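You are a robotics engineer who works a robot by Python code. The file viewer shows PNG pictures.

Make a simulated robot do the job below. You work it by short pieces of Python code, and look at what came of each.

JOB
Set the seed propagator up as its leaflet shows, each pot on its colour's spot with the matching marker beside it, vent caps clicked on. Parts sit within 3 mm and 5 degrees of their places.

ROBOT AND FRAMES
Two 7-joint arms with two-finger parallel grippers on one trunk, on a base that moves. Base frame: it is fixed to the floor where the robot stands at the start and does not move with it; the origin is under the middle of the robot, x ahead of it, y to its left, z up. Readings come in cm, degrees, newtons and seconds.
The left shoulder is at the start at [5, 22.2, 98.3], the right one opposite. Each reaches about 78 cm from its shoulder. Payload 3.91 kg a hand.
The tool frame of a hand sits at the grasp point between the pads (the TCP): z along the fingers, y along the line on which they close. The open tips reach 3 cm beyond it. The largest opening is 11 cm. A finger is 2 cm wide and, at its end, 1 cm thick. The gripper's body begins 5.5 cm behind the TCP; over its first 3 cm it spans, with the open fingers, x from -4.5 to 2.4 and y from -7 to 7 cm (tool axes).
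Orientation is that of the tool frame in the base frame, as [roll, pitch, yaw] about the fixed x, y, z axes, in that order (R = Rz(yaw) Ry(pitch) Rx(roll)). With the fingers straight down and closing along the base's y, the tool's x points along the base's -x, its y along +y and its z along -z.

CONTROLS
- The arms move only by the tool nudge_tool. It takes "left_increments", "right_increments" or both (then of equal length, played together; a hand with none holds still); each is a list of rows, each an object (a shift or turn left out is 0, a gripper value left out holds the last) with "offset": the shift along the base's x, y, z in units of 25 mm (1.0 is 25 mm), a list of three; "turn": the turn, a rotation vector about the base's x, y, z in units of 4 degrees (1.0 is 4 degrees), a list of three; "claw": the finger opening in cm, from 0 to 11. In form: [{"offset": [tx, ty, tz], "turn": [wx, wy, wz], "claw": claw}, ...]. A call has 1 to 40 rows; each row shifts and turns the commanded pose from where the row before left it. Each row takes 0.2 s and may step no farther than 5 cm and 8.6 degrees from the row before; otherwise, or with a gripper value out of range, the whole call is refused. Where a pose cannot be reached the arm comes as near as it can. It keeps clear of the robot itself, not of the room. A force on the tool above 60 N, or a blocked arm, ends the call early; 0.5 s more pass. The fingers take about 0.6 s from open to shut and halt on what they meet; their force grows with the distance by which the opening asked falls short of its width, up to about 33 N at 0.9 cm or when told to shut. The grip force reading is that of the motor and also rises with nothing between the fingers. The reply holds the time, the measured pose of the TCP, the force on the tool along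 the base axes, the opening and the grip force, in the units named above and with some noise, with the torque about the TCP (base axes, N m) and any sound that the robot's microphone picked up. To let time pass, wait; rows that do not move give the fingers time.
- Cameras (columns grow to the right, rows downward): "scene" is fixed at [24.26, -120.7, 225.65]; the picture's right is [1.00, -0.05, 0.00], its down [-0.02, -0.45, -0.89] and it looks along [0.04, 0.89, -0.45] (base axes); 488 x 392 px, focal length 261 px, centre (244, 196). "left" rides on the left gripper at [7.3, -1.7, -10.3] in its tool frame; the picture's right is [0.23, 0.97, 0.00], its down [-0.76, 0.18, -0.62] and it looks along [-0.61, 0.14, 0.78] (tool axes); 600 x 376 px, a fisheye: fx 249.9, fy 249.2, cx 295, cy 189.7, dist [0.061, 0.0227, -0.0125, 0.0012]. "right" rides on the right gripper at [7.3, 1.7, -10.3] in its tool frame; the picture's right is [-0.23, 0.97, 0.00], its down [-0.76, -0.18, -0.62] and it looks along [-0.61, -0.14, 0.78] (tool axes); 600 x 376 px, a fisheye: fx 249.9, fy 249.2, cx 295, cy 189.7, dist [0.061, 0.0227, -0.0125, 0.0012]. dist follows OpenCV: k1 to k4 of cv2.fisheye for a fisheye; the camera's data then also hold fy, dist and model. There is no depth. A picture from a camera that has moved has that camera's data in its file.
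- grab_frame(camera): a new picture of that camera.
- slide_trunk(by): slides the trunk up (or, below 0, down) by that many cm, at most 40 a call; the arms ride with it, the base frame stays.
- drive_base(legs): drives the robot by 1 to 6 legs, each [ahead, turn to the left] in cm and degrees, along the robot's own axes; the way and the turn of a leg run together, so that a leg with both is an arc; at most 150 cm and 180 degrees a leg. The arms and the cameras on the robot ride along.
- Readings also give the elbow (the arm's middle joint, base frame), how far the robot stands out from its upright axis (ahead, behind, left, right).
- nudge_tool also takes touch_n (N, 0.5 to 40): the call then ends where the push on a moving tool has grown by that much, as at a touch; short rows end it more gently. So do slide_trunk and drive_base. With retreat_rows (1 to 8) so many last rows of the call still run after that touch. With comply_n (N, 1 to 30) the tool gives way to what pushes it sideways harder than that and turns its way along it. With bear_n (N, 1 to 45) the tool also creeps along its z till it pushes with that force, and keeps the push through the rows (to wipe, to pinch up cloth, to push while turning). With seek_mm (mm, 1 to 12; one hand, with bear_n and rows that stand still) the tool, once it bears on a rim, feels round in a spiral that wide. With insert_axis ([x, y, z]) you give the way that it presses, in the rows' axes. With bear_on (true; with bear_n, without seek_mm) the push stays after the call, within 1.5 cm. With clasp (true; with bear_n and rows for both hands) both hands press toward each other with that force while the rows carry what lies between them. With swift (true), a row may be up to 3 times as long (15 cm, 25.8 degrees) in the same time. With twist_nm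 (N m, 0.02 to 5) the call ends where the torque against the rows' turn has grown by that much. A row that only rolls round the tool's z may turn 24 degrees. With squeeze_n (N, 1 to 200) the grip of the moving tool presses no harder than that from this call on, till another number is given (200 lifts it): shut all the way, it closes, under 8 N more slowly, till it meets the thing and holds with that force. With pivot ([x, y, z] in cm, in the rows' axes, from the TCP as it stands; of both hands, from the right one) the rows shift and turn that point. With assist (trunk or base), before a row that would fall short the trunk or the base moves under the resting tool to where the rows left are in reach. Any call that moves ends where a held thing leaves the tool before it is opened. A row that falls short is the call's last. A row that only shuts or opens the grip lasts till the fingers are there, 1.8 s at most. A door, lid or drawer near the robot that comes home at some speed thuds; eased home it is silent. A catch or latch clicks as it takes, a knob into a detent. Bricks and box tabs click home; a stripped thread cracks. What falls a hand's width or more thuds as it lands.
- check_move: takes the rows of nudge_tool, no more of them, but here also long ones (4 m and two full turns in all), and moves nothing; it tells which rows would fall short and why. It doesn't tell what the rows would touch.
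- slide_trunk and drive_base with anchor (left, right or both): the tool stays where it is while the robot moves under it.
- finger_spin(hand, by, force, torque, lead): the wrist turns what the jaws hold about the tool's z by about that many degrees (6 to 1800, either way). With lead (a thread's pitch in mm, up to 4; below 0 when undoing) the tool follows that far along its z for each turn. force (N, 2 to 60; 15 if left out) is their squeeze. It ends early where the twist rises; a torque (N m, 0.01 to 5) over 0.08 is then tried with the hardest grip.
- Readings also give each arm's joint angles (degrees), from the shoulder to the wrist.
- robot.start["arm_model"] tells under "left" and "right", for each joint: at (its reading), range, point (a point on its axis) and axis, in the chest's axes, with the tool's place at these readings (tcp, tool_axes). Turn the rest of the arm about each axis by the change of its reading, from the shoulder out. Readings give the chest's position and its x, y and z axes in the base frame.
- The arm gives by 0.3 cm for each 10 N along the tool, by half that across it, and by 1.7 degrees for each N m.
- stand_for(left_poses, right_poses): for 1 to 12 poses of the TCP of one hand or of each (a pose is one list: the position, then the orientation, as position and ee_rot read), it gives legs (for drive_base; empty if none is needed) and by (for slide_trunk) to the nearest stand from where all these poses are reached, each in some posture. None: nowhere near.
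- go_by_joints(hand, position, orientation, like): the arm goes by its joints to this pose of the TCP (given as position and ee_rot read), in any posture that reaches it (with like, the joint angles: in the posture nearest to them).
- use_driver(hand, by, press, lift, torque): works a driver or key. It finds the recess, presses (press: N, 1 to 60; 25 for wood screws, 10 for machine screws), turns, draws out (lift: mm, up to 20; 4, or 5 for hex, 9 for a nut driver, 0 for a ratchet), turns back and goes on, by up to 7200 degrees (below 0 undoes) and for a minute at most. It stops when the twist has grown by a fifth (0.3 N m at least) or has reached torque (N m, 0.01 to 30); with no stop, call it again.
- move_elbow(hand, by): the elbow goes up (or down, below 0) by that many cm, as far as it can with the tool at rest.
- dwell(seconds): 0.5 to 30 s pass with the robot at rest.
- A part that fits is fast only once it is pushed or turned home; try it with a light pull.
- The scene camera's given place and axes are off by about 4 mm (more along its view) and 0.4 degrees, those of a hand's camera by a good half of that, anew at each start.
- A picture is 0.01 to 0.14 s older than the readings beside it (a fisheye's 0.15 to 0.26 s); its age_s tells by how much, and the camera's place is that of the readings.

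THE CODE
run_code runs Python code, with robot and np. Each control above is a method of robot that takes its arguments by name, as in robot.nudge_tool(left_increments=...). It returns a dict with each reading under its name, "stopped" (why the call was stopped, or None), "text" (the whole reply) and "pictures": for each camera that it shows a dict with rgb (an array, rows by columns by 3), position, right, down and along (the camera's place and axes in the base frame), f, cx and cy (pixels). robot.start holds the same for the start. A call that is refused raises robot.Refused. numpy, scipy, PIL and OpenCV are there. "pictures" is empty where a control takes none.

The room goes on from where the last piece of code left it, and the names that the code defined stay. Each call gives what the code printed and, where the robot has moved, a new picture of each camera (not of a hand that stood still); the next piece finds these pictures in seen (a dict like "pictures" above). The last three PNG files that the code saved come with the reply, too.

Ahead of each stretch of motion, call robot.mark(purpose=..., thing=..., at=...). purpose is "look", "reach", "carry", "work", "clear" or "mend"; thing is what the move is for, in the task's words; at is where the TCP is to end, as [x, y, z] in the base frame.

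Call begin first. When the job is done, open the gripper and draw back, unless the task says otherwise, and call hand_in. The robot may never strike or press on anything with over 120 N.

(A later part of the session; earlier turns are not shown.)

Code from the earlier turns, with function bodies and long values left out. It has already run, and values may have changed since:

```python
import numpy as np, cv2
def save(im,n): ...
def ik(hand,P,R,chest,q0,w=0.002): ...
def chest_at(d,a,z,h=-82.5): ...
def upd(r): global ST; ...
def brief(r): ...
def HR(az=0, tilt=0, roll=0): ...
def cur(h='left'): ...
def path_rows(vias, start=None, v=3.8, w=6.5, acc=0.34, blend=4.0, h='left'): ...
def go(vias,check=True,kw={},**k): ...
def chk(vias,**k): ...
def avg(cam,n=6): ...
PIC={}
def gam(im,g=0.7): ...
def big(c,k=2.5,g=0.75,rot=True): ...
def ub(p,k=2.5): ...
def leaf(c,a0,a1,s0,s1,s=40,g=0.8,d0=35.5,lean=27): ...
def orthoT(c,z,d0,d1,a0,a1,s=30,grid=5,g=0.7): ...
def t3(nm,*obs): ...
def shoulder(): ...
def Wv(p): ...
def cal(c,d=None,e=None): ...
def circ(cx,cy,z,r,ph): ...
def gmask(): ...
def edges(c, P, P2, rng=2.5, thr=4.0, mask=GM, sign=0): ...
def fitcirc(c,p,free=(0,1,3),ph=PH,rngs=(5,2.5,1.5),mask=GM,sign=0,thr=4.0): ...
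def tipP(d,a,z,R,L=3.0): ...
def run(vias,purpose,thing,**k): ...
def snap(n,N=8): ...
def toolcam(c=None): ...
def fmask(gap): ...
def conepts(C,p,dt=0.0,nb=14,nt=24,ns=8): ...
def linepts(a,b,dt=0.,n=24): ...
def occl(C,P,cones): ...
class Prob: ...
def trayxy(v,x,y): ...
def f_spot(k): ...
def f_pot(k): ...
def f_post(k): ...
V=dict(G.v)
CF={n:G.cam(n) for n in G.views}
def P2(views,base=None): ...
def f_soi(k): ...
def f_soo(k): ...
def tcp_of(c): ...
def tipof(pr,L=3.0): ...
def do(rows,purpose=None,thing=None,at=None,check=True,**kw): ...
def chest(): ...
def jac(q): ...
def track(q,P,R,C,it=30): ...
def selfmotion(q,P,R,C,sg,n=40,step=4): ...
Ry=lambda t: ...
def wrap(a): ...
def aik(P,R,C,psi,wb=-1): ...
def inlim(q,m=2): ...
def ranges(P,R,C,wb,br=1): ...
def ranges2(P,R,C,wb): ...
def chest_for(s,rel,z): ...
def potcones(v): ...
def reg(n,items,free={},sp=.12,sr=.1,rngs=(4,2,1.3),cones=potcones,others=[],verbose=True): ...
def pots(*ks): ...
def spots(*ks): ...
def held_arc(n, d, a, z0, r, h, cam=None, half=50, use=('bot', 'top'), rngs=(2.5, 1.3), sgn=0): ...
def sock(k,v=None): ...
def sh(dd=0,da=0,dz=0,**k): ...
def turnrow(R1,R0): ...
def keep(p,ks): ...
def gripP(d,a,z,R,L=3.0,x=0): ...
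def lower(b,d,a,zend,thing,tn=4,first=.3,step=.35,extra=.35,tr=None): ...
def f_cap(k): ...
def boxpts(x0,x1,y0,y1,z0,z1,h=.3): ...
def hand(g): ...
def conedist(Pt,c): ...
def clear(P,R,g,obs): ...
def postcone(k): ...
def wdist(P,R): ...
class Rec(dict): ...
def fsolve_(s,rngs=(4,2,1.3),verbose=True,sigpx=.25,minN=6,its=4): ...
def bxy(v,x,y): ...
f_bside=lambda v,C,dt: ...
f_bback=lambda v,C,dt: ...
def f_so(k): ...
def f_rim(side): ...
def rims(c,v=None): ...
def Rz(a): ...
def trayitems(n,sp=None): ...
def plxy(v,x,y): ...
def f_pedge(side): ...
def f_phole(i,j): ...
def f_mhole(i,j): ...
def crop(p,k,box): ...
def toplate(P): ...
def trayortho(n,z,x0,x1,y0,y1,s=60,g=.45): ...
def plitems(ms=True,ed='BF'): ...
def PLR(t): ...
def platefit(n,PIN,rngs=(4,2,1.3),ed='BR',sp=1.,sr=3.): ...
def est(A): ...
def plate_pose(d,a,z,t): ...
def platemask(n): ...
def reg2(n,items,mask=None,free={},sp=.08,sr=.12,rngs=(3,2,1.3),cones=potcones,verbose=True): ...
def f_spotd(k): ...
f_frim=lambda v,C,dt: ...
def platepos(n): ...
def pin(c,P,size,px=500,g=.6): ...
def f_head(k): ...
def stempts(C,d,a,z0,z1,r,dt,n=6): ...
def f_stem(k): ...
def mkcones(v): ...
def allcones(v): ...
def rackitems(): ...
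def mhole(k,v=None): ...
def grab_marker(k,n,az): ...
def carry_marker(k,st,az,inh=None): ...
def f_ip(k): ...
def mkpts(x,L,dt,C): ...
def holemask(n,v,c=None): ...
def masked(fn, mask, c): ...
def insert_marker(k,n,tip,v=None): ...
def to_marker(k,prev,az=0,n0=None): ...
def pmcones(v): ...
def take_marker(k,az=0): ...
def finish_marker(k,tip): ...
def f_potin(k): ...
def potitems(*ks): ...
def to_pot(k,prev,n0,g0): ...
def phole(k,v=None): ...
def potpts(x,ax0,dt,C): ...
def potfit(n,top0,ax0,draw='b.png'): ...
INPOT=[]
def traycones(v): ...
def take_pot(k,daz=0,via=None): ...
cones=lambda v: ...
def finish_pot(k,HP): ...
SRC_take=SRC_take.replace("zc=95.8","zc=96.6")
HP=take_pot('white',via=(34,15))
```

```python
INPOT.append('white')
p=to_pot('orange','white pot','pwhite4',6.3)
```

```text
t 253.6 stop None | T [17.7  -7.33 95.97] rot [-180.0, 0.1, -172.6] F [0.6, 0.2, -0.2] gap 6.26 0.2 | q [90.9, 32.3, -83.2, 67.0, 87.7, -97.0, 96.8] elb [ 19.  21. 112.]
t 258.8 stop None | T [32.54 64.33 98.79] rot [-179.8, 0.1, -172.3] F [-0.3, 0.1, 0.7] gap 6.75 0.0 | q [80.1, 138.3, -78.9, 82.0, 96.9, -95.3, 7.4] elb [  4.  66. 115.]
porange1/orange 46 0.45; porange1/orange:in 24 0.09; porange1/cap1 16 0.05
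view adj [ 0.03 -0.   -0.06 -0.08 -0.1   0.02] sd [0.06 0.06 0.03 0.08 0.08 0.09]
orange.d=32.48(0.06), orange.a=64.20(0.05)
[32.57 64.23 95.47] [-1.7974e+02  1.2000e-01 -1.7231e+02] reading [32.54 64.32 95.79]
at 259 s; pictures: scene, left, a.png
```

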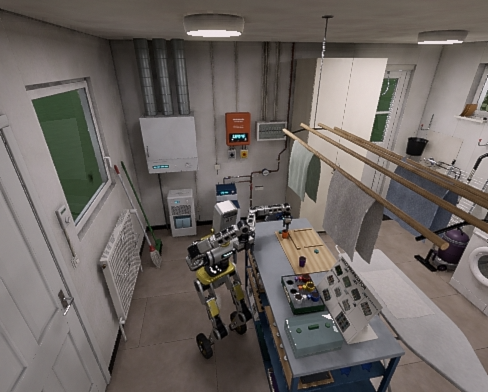

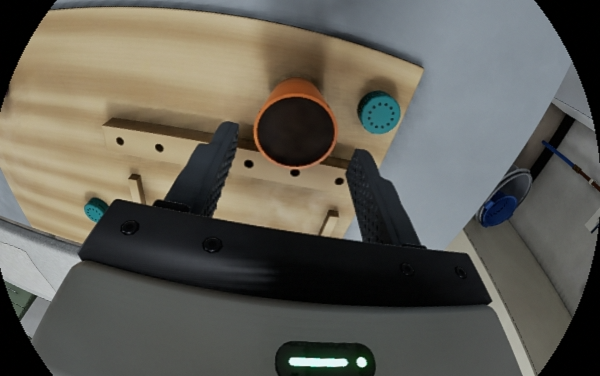

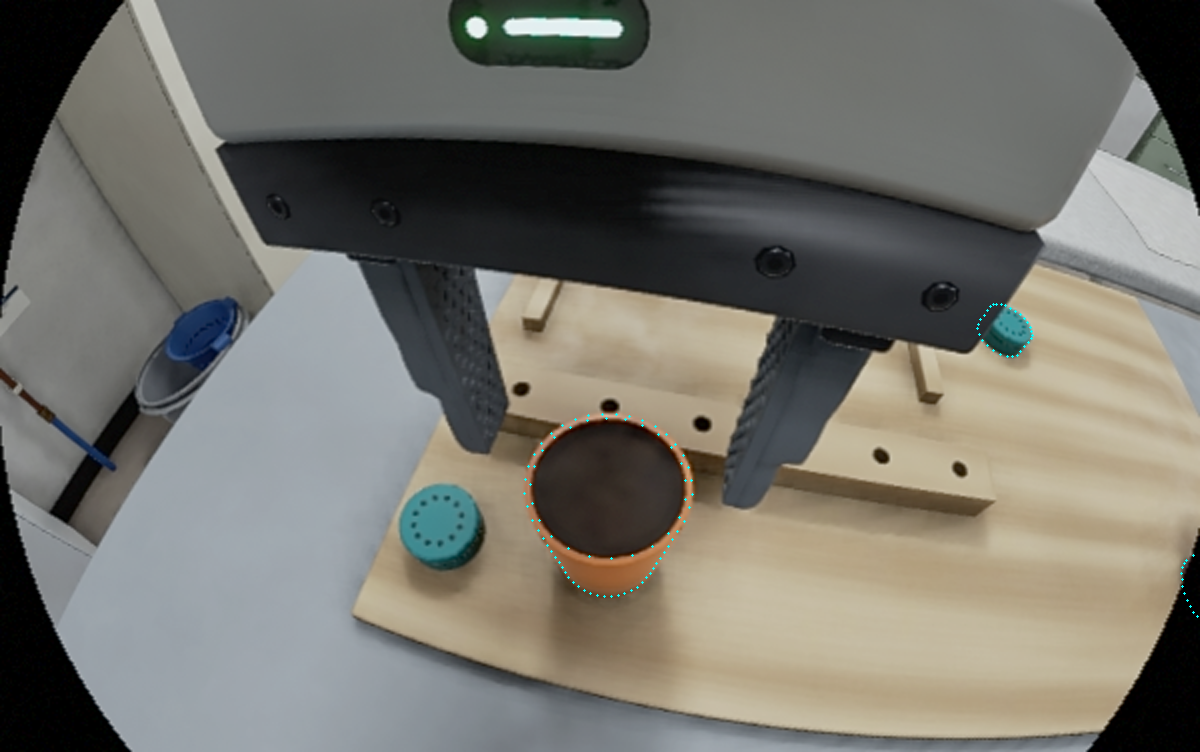

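```python
SRC_take=SRC_take.replace("L=1.65)","L=LG)"); exec(SRC_take); LG=1.35
HP=take_pot('orange')
```

```text
t 261.2 stop None | T [32.34 64.31 94.99] rot [179.9, 0.0, -172.5] F [-0.7, -0.2, -0.7] gap 5.39 12.3 | q [83.1, 138.8, -85.1, 84.1, 95.0, -90.8, 7.9] elb [  3.  66. 113.]
pot top [-0.08 -0.01  1.27] from [0.  0.  1.3] lean [-0.18  0.47] bottom [-0.01 -0.    8.06] 70
t 267.6 stop None | T [17.84  0.46 99.89] rot [-180.0, -0.1, -172.4] F [0.0, 0.3, -1.0] gap 5.39 12.4 | q [96.6, 47.4, -85.0, 88.2, 94.3, -99.9, 103.7] elb [ 23.  28. 114.]
pot top [-0.06 -0.02  1.22] from [-0.08 -0.01  1.27] lean [0.17 0.33] bottom [ 0.05 -0.03  8.02] 76
porange3/h-11 22 0.10; porange3/h-10 10 0.18; porange3/rimL 7 1.13; porange3/rimR 20 0.11; porange3/purple 11 0.23
view adj [-0.02 -0.04 -0.15  0.09  0.02  0.13] sd [0.03 0.03 0.02 0.07 0.1  0.06]

bottom [17.8   0.33 91.65] hole [17.75  0.48] axis [-0.016 -0.    -1.   ]
at 268 s; pictures: scene, left, b.png, a.png
```

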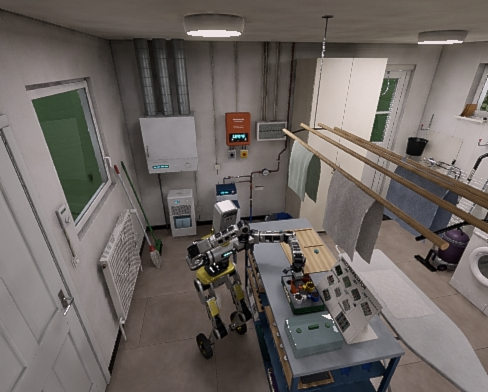

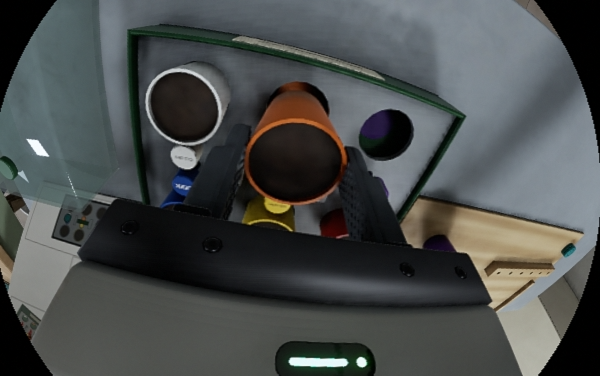

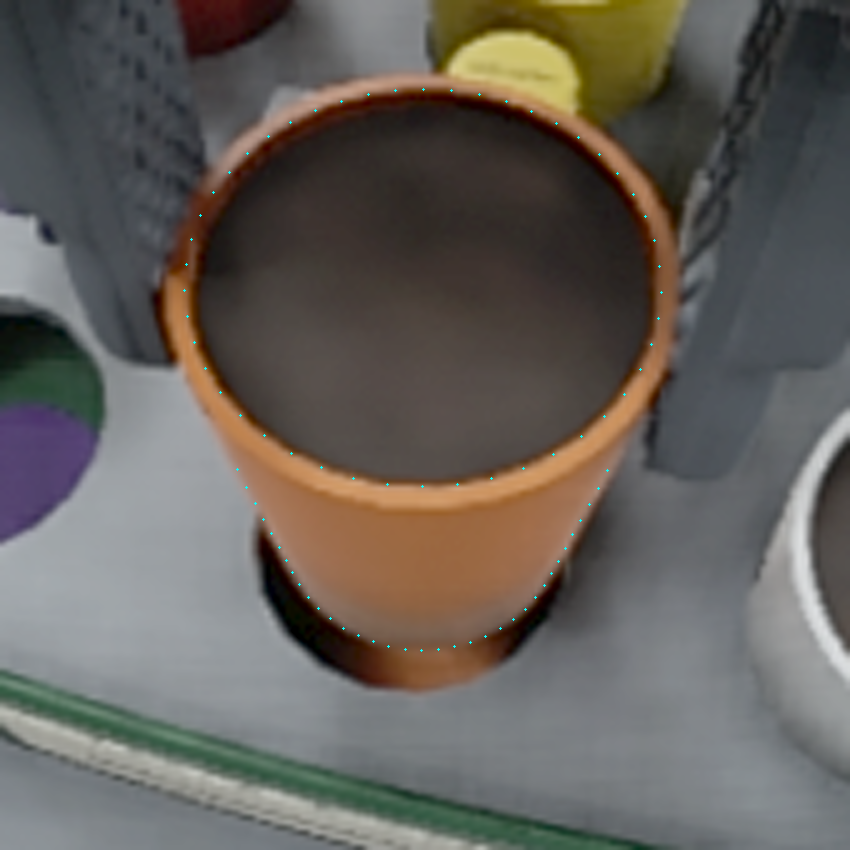

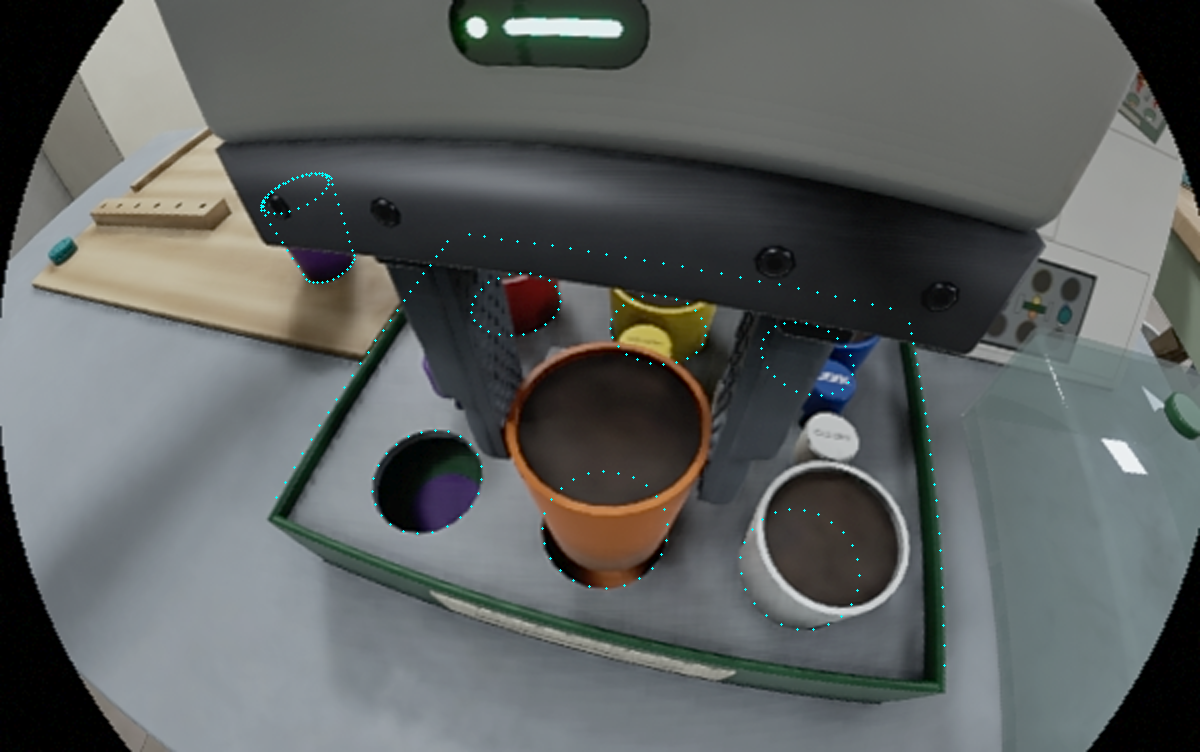

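```python
finish_pot('orange',HP)
```

```text
bottom after turn [17.9   0.33 91.65] turn [ 0.1 -0.7  0. ]
t 270.6 stop stopped in row 11 (left hand): the force on the tool changed by as much as was asked; the commanded pose now lies on the row's line, as far along as the tool got | T [17.78  0.63 95.8 ] rot [-179.9, 0.4, -172.6] F [-0.1, -0.2, 0.7] gap 5.39 12.2 | q [93.4, 48.7, -88.1, 91.0, 91.9, -94.4, 104.7] elb [ 23.  29. 112.]
["stopped in row 11 (left hand): the force on the tool changed by as much as was asked; the commanded pose now lies on the row's line, as far along as the tool got"]
pot top [-0.08 -0.01  1.26] from [-0.06 -0.02  1.22] lean [ 0.52 -0.35] bottom [-0.01 -0.09  8.06] 57
porange4/h-11 10 0.65; porange4/rimL 13 0.18; porange4/rimR 15 0.07
view adj [-0.02 -0.01 -0.01  0.05 -0.05 -0.01] sd [0.04 0.05 0.02 0.11 0.1  0.1 ]

top [17.72  0.66 94.4 ] hole [17.75  0.48] axis [-0.002 -0.013 -1.   ]
at 271 s; pictures: scene, left, a.png
```

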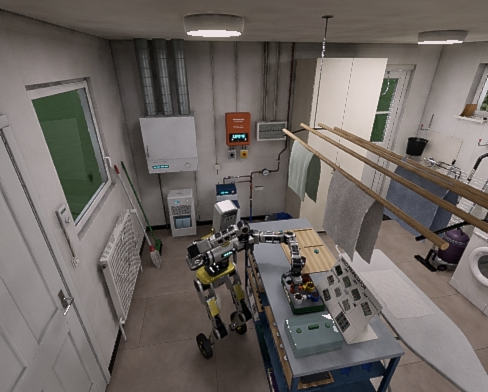

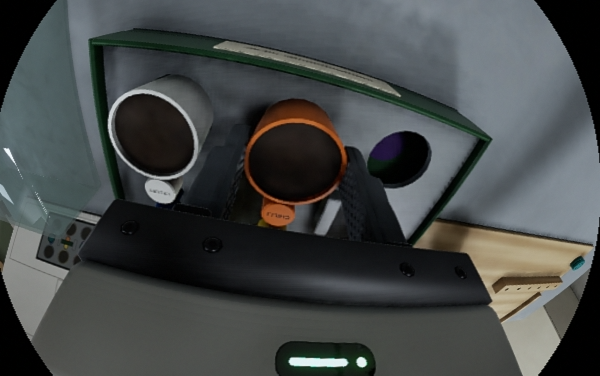

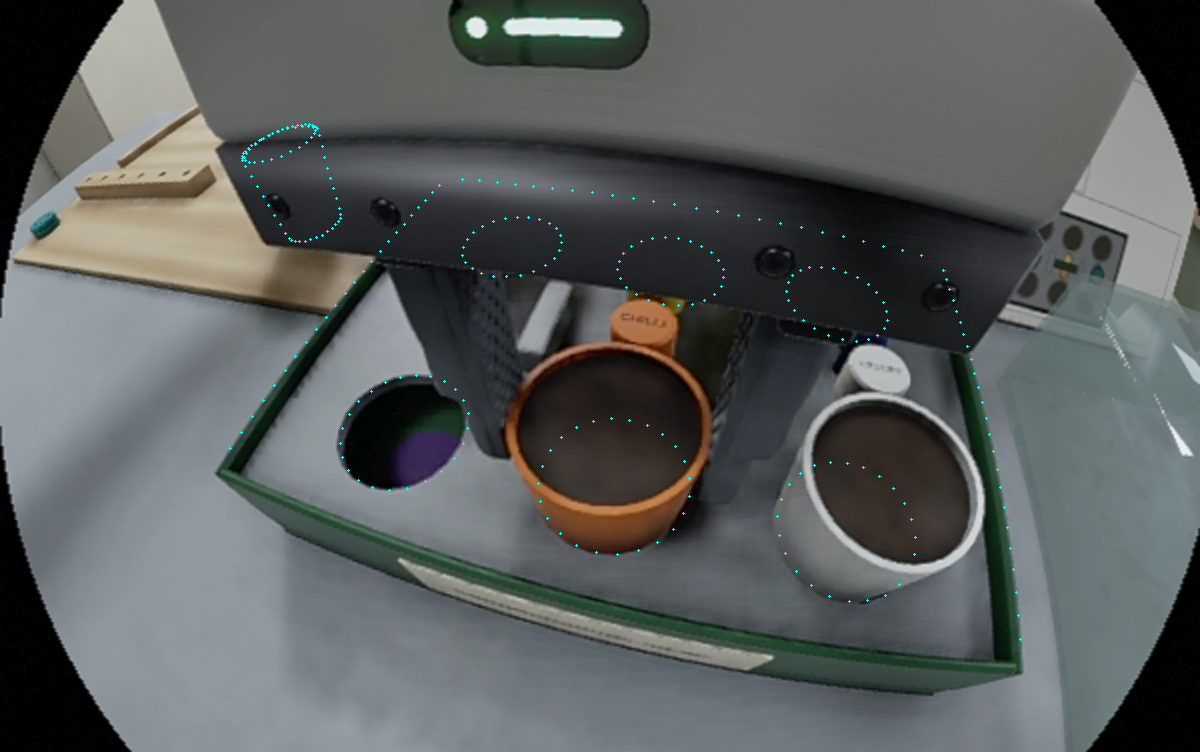

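```python
INPOT.append('orange')
p=to_pot('purple','orange pot','porange4',6.1)
```

```text
t 271.3 stop None | T [17.79  0.61 95.79] rot [179.6, 0.5, -172.6] F [-0.3, 0.2, -0.4] gap 6.3 0.0 | q [93.5, 48.4, -88.2, 90.5, 91.9, -94.9, 104.6] elb [ 23.  29. 113.]
t 274.4 stop None | T [34.02 27.08 98.68] rot [179.9, 0.7, -172.5] F [-0.5, 0.3, -0.5] gap 6.8 0.1 | q [94.1, 94.0, -80.1, 98.1, 91.2, -103.8, 66.4] elb [ 21.  52. 111.]
ppurple1/purple 46 0.17; ppurple1/purple:in 24 0.36
view adj [ 0.    0.01 -0.18  0.05 -0.08  0.  ] sd [0.07 0.07 0.03 0.1  0.1  0.12]
purple.d=34.06(0.08), purple.a=27.01(0.08)
[33.98 27.01 95.54] [ 179.92    0.77 -172.57] reading [34.05 27.09 95.68]
at 274 s; pictures: scene, left, a.png
```

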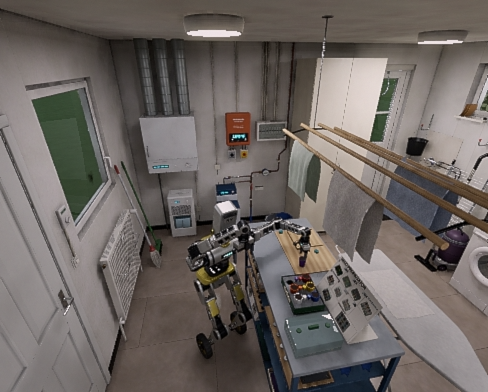

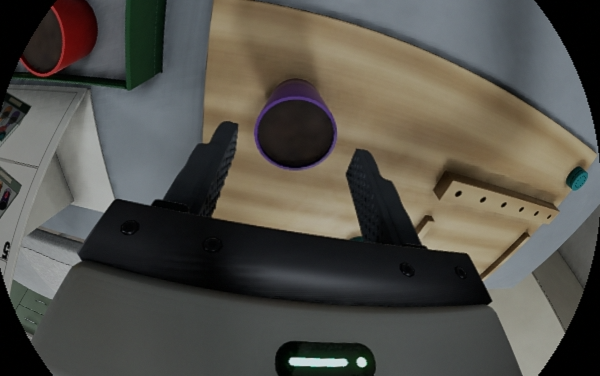

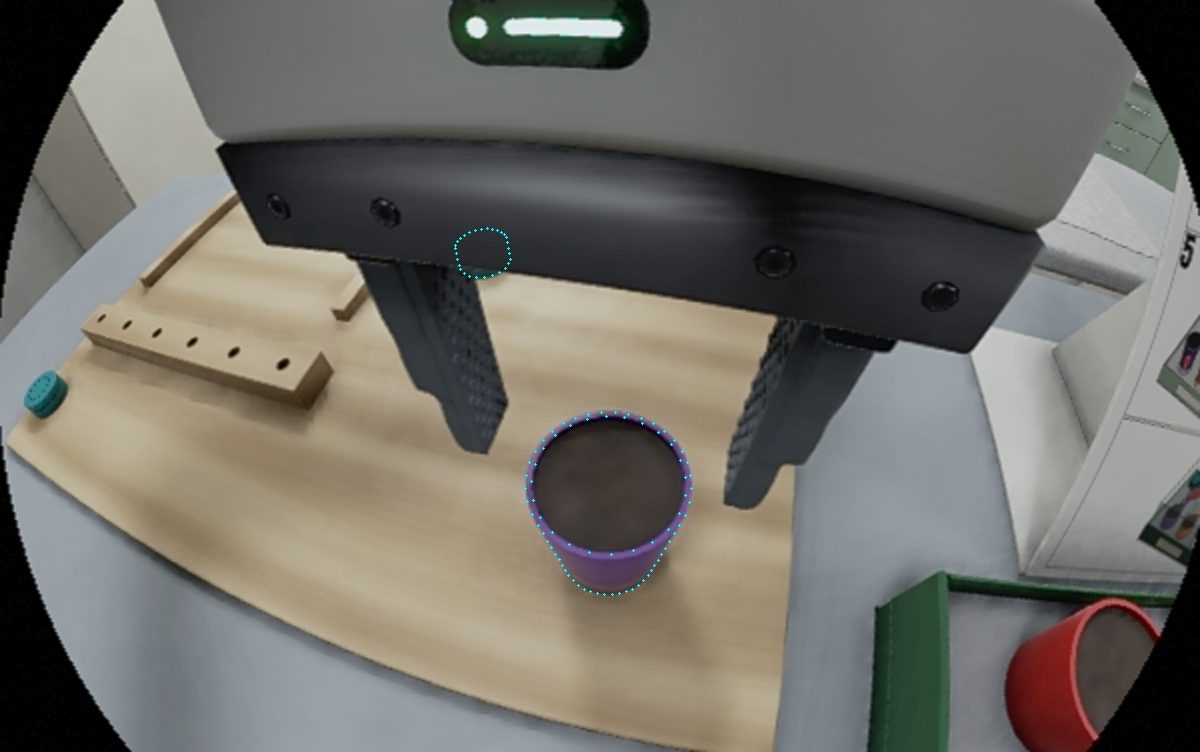

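```python
LG=1.4
HP=take_pot('purple')
```

```text
t 276.9 stop None | T [34.15 26.91 95.13] rot [179.8, -0.6, -172.4] F [1.1, 0.3, 0.2] gap 5.35 11.9 | q [90.1, 94.7, -83.2, 98.1, 91.4, -97.3, 65.8] elb [ 21.  52. 111.]
pot top [-0.12 -0.02  1.28] from [0.  0.  1.3] lean [-0.41  1.01] bottom [-0.07  0.01  8.08] 73
t 280.5 stop None | T [17.98  8.64 99.83] rot [-179.8, 0.0, -172.4] F [0.5, 0.4, -1.0] gap 5.35 11.9 | q [102.1, 62.8, -88.8, 106.2, 98.6, -99.6, 106.7] elb [ 24.  37. 114.]
pot top [-0.13 -0.02  1.28] from [-0.12 -0.02  1.28] lean [ 0.02 -0.11] bottom [-0.09  0.    8.08] 70
ppurple3/h1-1 6 0.52; ppurple3/h-11 11 0.12; ppurple3/rimR 18 0.09
view adj [ 0.04  0.09 -0.09  0.13 -0.01  0.04] sd [0.03 0.04 0.04 0.1  0.09 0.1 ]

bottom [17.98  8.5  91.58] hole [17.9   8.47] axis [-0.006  0.001 -1.   ]
at 281 s; pictures: scene, left, b.png, a.png
```

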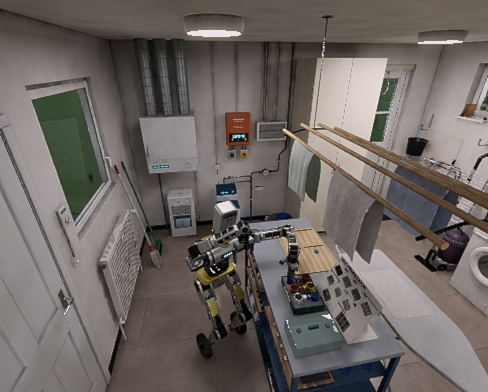

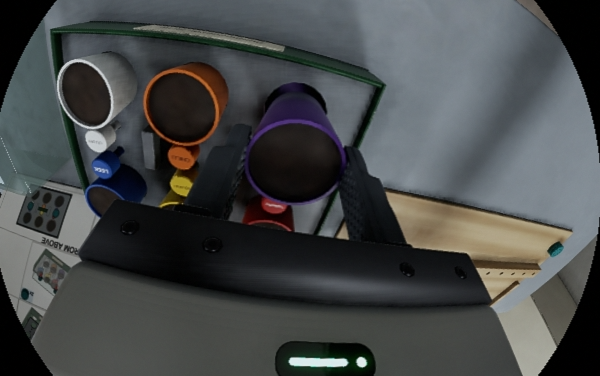

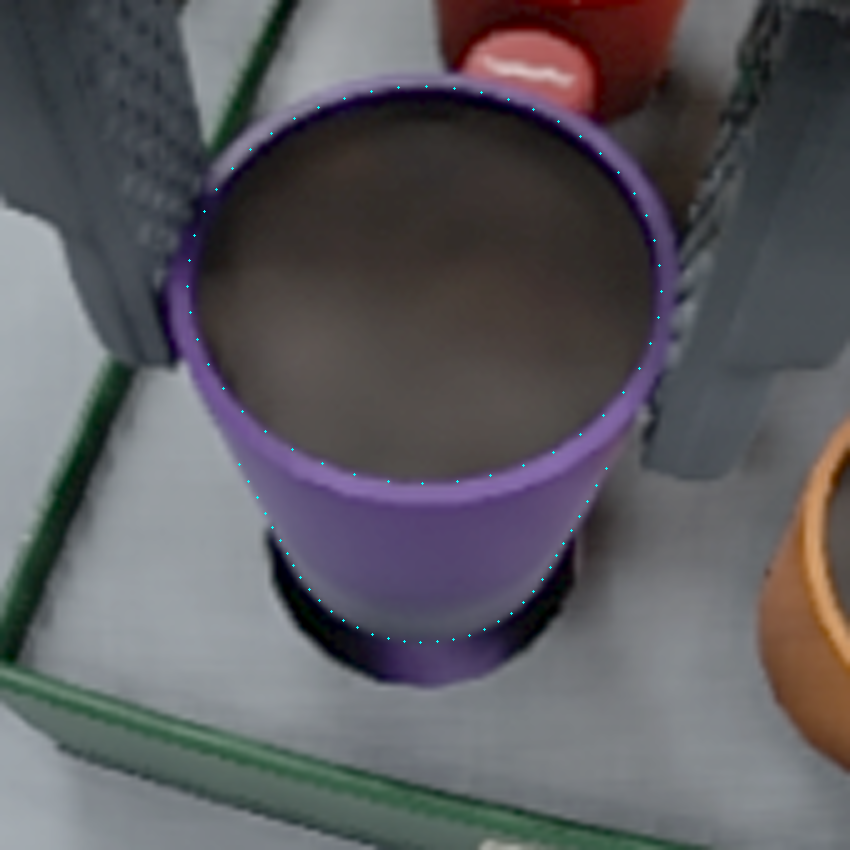

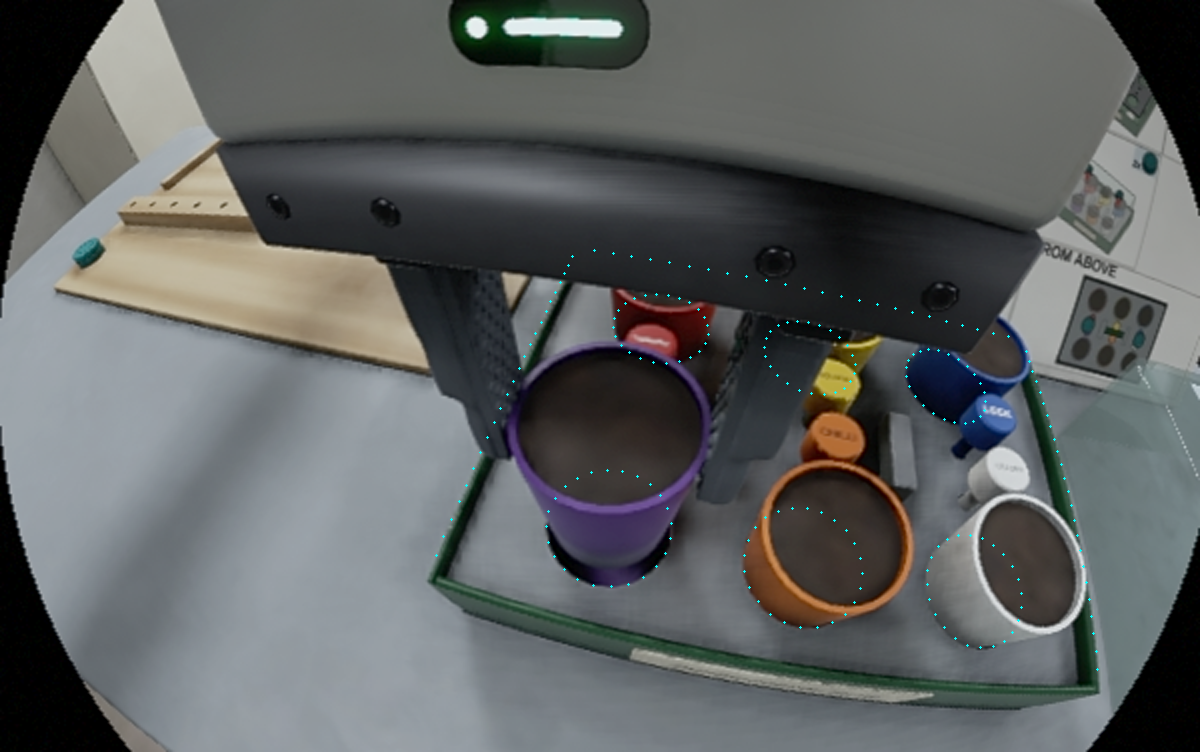

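```python
finish_pot('purple',HP)
```

```text
bottom after turn [18.02  8.5  91.58] turn [-0.   -0.28  0.  ]
t 283.4 stop stopped in row 11 (left hand): the force on the tool changed by as much as was asked; the commanded pose now lies on the row's line, as far along as the tool got | T [17.87  8.52 95.81] rot [-179.8, 0.1, -172.5] F [0.4, 1.3, 1.4] gap 5.35 12.4 | q [97.5, 63.8, -91.1, 108.2, 94.8, -94.1, 107.0] elb [ 24.  37. 113.]
["stopped in row 11 (left hand): the force on the tool changed by as much as was asked; the commanded pose now lies on the row's line, as far along as the tool got"]
pot top [-0.12 -0.02  1.27] from [-0.13 -0.02  1.28] lean [0.06 0.31] bottom [-0.04 -0.01  8.07] 54
ppurple4/rimR 10 0.05
view adj [ 0.01 -0.05  0.08 -0.03 -0.   -0.  ] sd [0.15 0.13 0.1  0.11 0.11 0.12]

top [17.89  8.51 94.66] hole [17.9   8.47] axis [-0.008 -0.002 -1.   ]
at 283 s; pictures: scene, left, a.png
```

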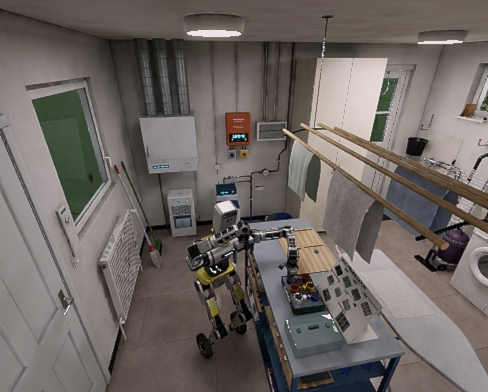

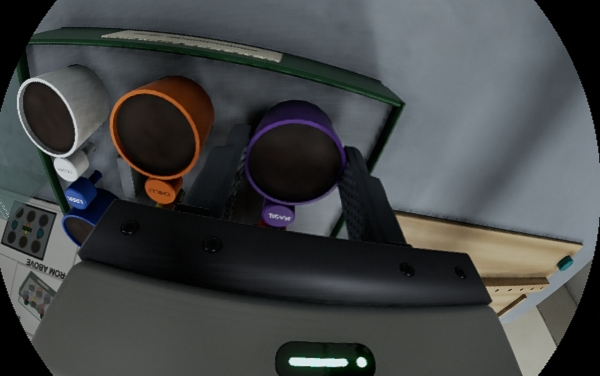

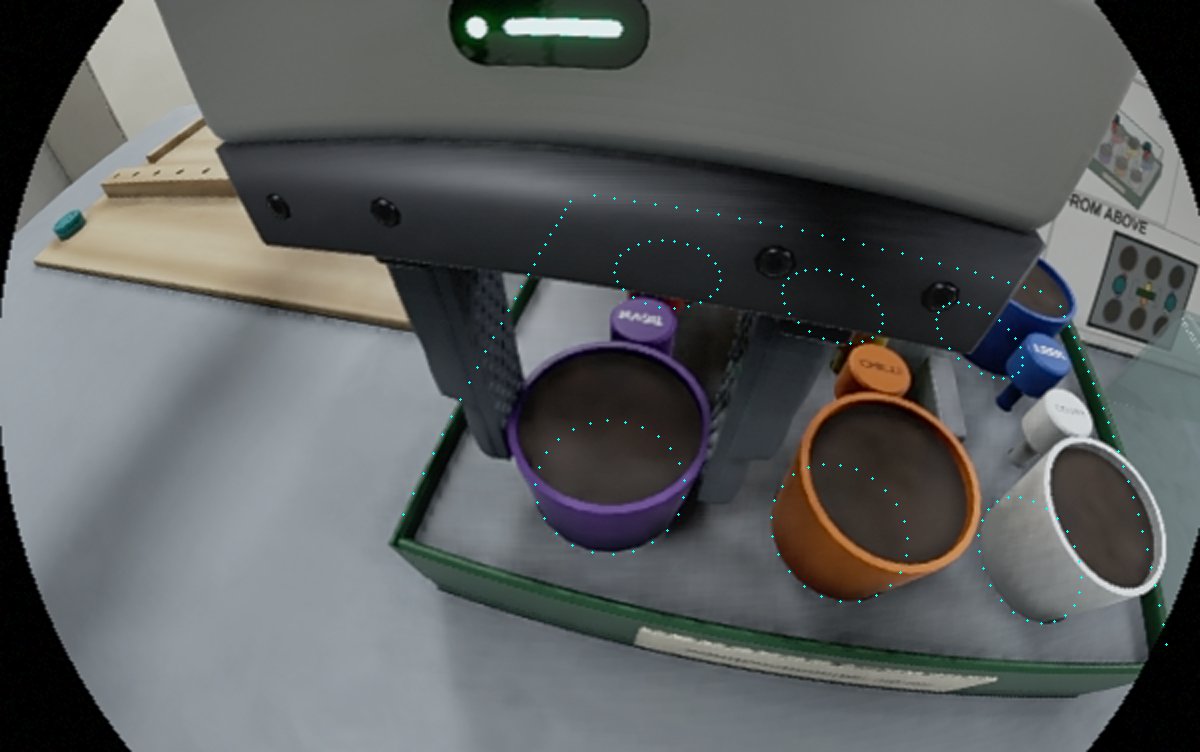

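```python
INPOT.append('purple')
print(list(PIC)); print(list(CF))
save(big(PIC['lid0'],2.5,.6),'a.png'); save(big(PIC['mwhite3'],2.5,.6),'b.png'); save(big(PIC['pwhite3'],2.5,.6),'c.png')
```

```text
['lid0', 'lid0R', 'leaf1', 'leaf2', 'tray1', 'b0', 'L0', 'p1h', 'p1g', 'b1', 'R1', 'F1', 'F2', 'p2h', 'p2g', 'L1', 'L2', 'p3h', 'p3g', 'R2', 'p4h', 'p4g', 'B1', 'B2', 'plh', 'plh2', 'plg', 'pl1', 'pl2', 'R2x', 'pl3', 'my1', 'my2', 'my3', 'my4', 'mred1', 'mred2', 'mred3', 'mred4', 'mblue1', 'mblue2', 'mblue3', 'mblue4', 'mpurple1', 'mpurple2', 'mpurple3', 'mpurple4', 'morange1', 'morange2', 'morange3', 'morange4', 'mwhite1', 'mwhite2', 'mwhite3', 'mwhite4', 'pblue1', 'pblue2', 'pblue3', 'pblue4', 'pyellow1', 'pyellow2', 'pyellow3', 'pyellow4', 'pred1', 'pred2', 'pred3', 'pred4', 'pwhite1', 'pwhite2', 'pwhite3', 'pwhite4', 'porange1', 'porange2', 'porange3', 'porange4', 'ppurple1', 'ppurple2', 'ppurple3', 'ppurple4']
['leaf2', 'tray1', 'lid0', 'b0', 'p1h', 'b1', 'p1g', 'F1', 'F2', 'p2h', 'p2g', 'L1', 'L2', 'p3h', 'p3g', 'R1', 'R2', 'p4h', 'p4g', 'B1', 'B2', 'plh', 'plh2', 'plg', 'pl2', 'pl3', 'my1', 'my2', 'my3', 'mred1', 'mred2', 'mred3', 'mblue1', 'mblue2', 'mblue3', 'mpurple1', 'mpurple2', 'mpurple3', 'morange1', 'morange2', 'morange3', 'mwhite1', 'mwhite2', 'mwhite3', 'pblue1', 'pblue3', 'pblue4', 'pyellow1', 'pyellow3', 'pyellow4', 'pred1', 'pred3', 'pred4', 'pwhite1', 'pwhite3', 'pwhite4', 'porange1', 'porange3', 'porange4', 'ppurple1', 'ppurple3', 'ppurple4']
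at 283 s; pictures: a.png, b.png, c.png
```

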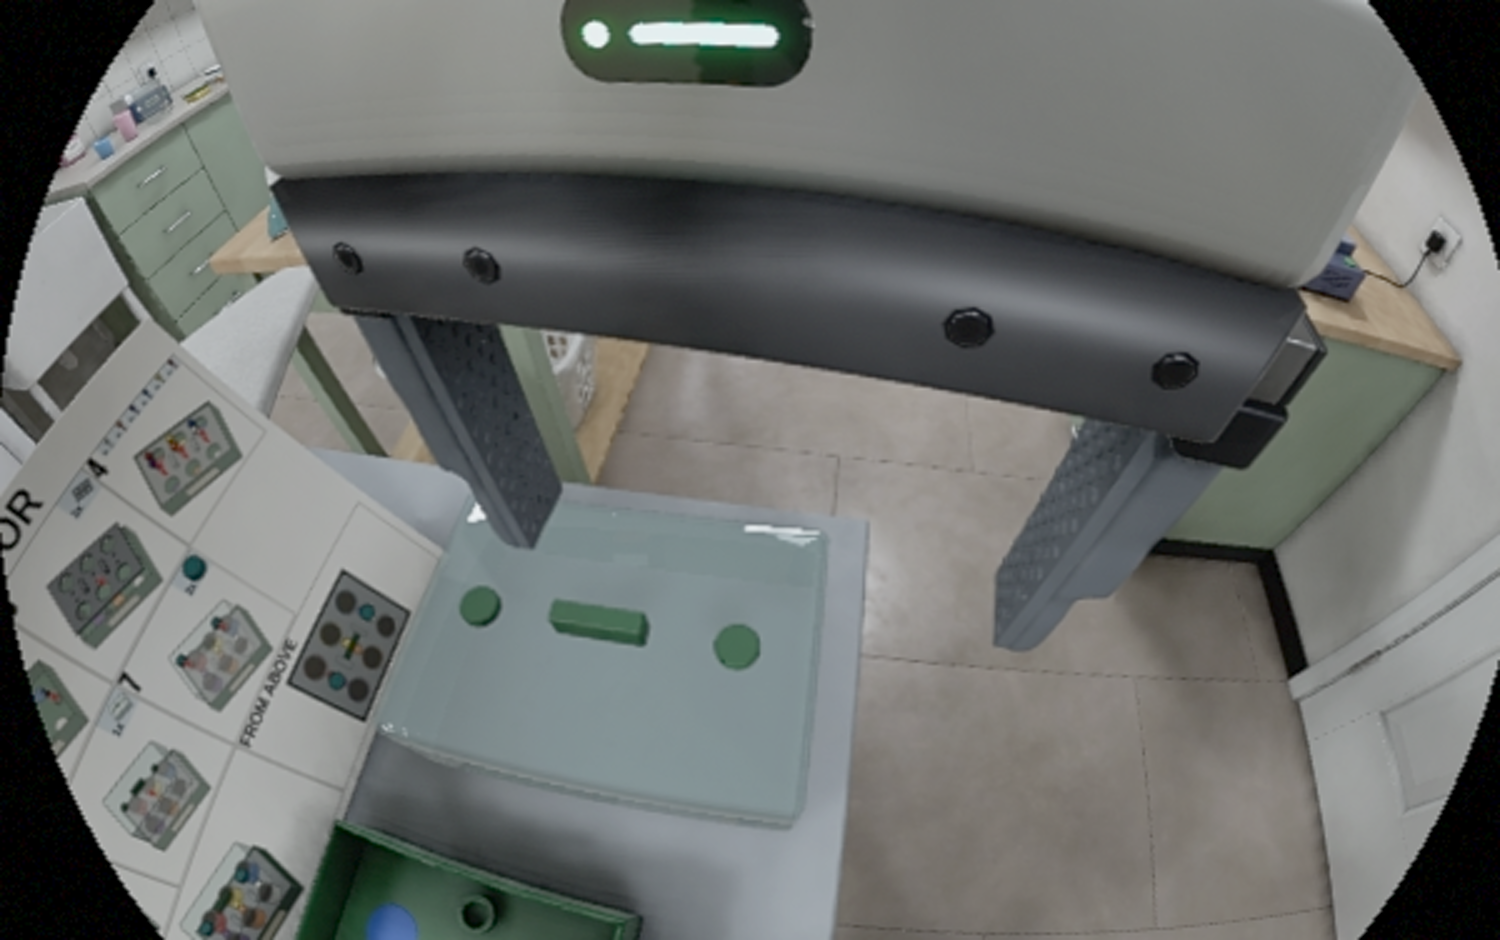

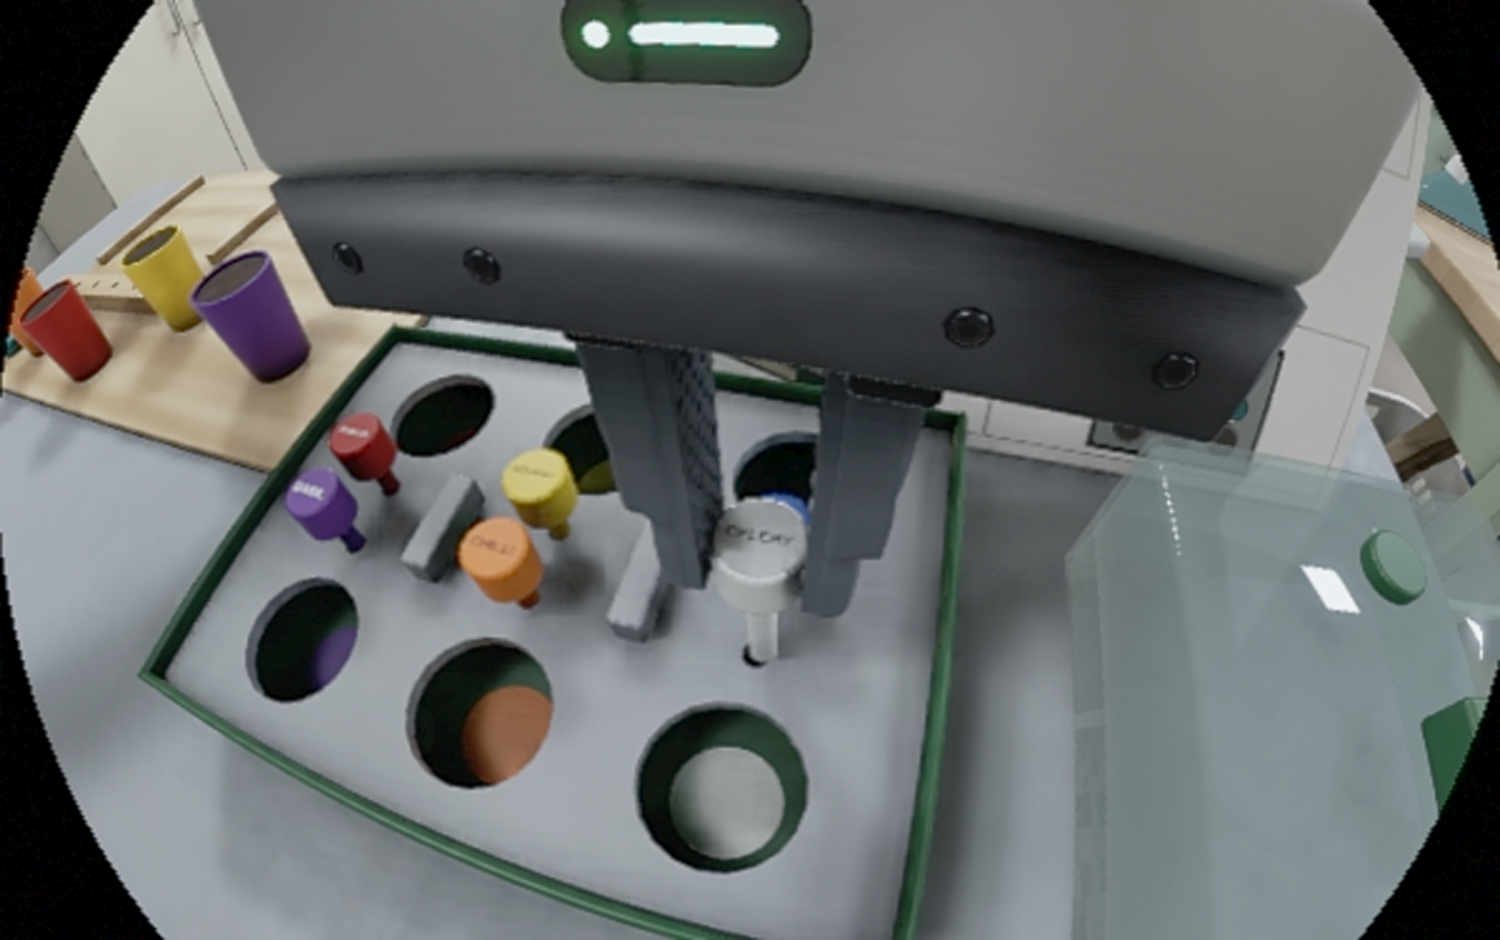

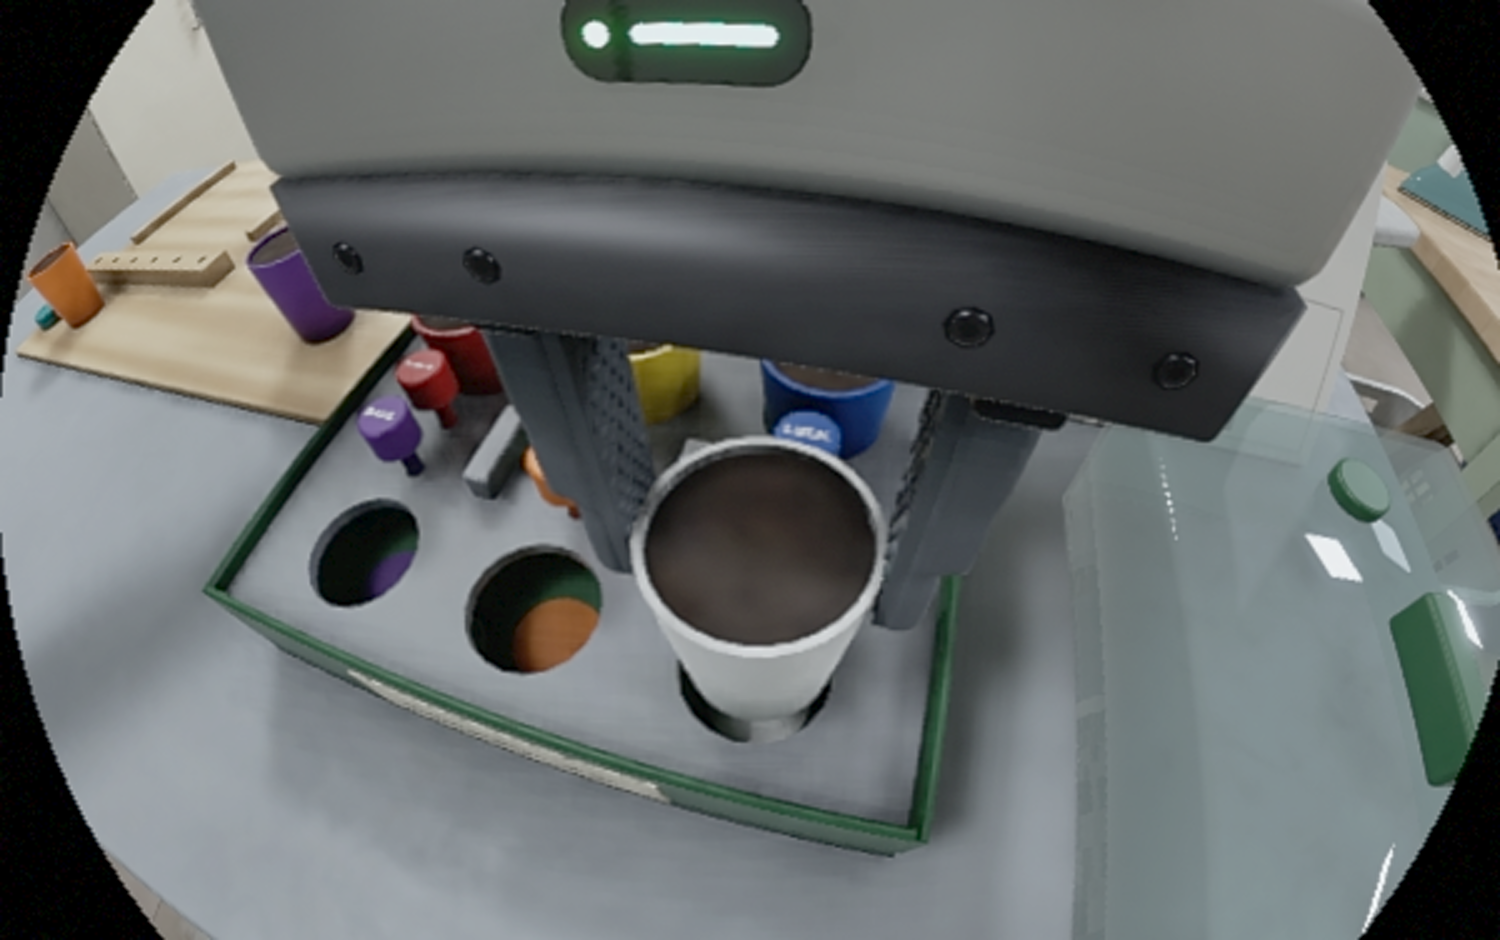

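```python
RC=avg('right',8); save(cv2.resize(gam(RC['rgb'],.6),None,fx=2.5,fy=2.5,interpolation=cv2.INTER_CUBIC),'a.png')
print({k:round(v,2) for k,v in V.items() if k.split('.')[0] not in PIC})
```

```text
{'cal0': np.float64(-0.01), 'cal1': np.float64(0.04), 'cal2': np.float64(0.41), 'cal3': np.float64(0.13), 'cal4': np.float64(0.01), 'cal5': np.float64(0.08), 's1.d': np.float64(0.03), 's1.a': np.float64(-0.13), 's1.t': np.float64(0.01), 'tr.d': np.float64(23.33), 'tr.a': np.float64(0.4), 'tr.t': np.float64(-1.3), 'tr.z': np.float64(87.5), 'sp.x': np.float64(5.59), 'sp.y': np.float64(7.99), 'sp.r': np.float64(1.89), 'bz': np.float64(86.77), 'pot.r0': np.float64(2.15), 'pot.r1': np.float64(2.74), 'pot.h': np.float64(6.8), 'post.r': np.float64(0.78), 'post.h': np.float64(2.42), 'post1.d': np.float64(31.74), 'post1.a': np.float64(40.96), 'purple.d': np.float64(34.06), 'purple.a': np.float64(27.01), 'yellow.d': np.float64(37.59), 'yellow.a': np.float64(42.45), 'red.d': np.float64(30.8), 'red.a': np.float64(50.83), 'orange.d': np.float64(32.48), 'orange.a': np.float64(64.2), 'white.d': np.float64(48.26), 'white.a': np.float64(24.73), 'blue.d': np.float64(54.62), 'blue.a': np.float64(33.11), 'post2.d': np.float64(43.13), 'post2.a': np.float64(38.43), 'post3.d': np.float64(56.81), 'post3.a': np.float64(24.98), 'post4.d': np.float64(59.81), 'post4.a': np.float64(28.54), 'cap1.d': np.float64(51.82), 'cap1.a': np.float64(40.1), 'cap.r': np.float64(1.83), 'cap.h': np.float64(1.51), 'yellow0.d': np.float64(37.15), 'yellow0.a': np.float64(35.32), 'bd.d0': 26.2, 'bd.a0': np.float64(18.83), 'bd.t': np.float64(0.07), 'bd.W': np.float64(37.01), 'so.h': 0.77, 'so.ro': 1.25, 'tr.X': np.float64(9.83), 'tr.Y': np.float64(13.83), 'tr.h': np.float64(4.05), 'pl.d': np.float64(23.35), 'pl.a':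 np.float64(0.37), 'pl.t': np.float64(-1.07), 'pl.z': np.float64(90.63), 'pl.r': np.float64(2.5), 'pl.mx': np.float64(1.4), 'pl.mr': np.float64(0.41), 'pl.X': np.float64(9.52), 'pl.Y': np.float64(13.53), 'pl.hx': np.float64(5.6), 'pl.hy': np.float64(8.0), 'myellow.d': np.float64(38.73), 'myellow.a': np.float64(47.72), 'mpurple.d': np.float64(38.72), 'mpurple.a': np.float64(52.22), 'mwhite.d': np.float64(38.71), 'mwhite.a': np.float64(56.72), 'mred.d': np.float64(38.7), 'mred.a': np.float64(61.24), 'morange.d': np.float64(38.65), 'morange.a': np.float64(65.71), 'mblue.d': np.float64(38.67), 'mblue.a': np.float64(70.19), 'mk.z1': np.float64(93.22), 'mk.hh': np.float64(1.55), 'mk.r': np.float64(1.07), 'mk.sr': np.float64(0.37), 'rk.z': 88.75, 'pot.ri': 2.55}
at 283 s; pictures: a.png
```

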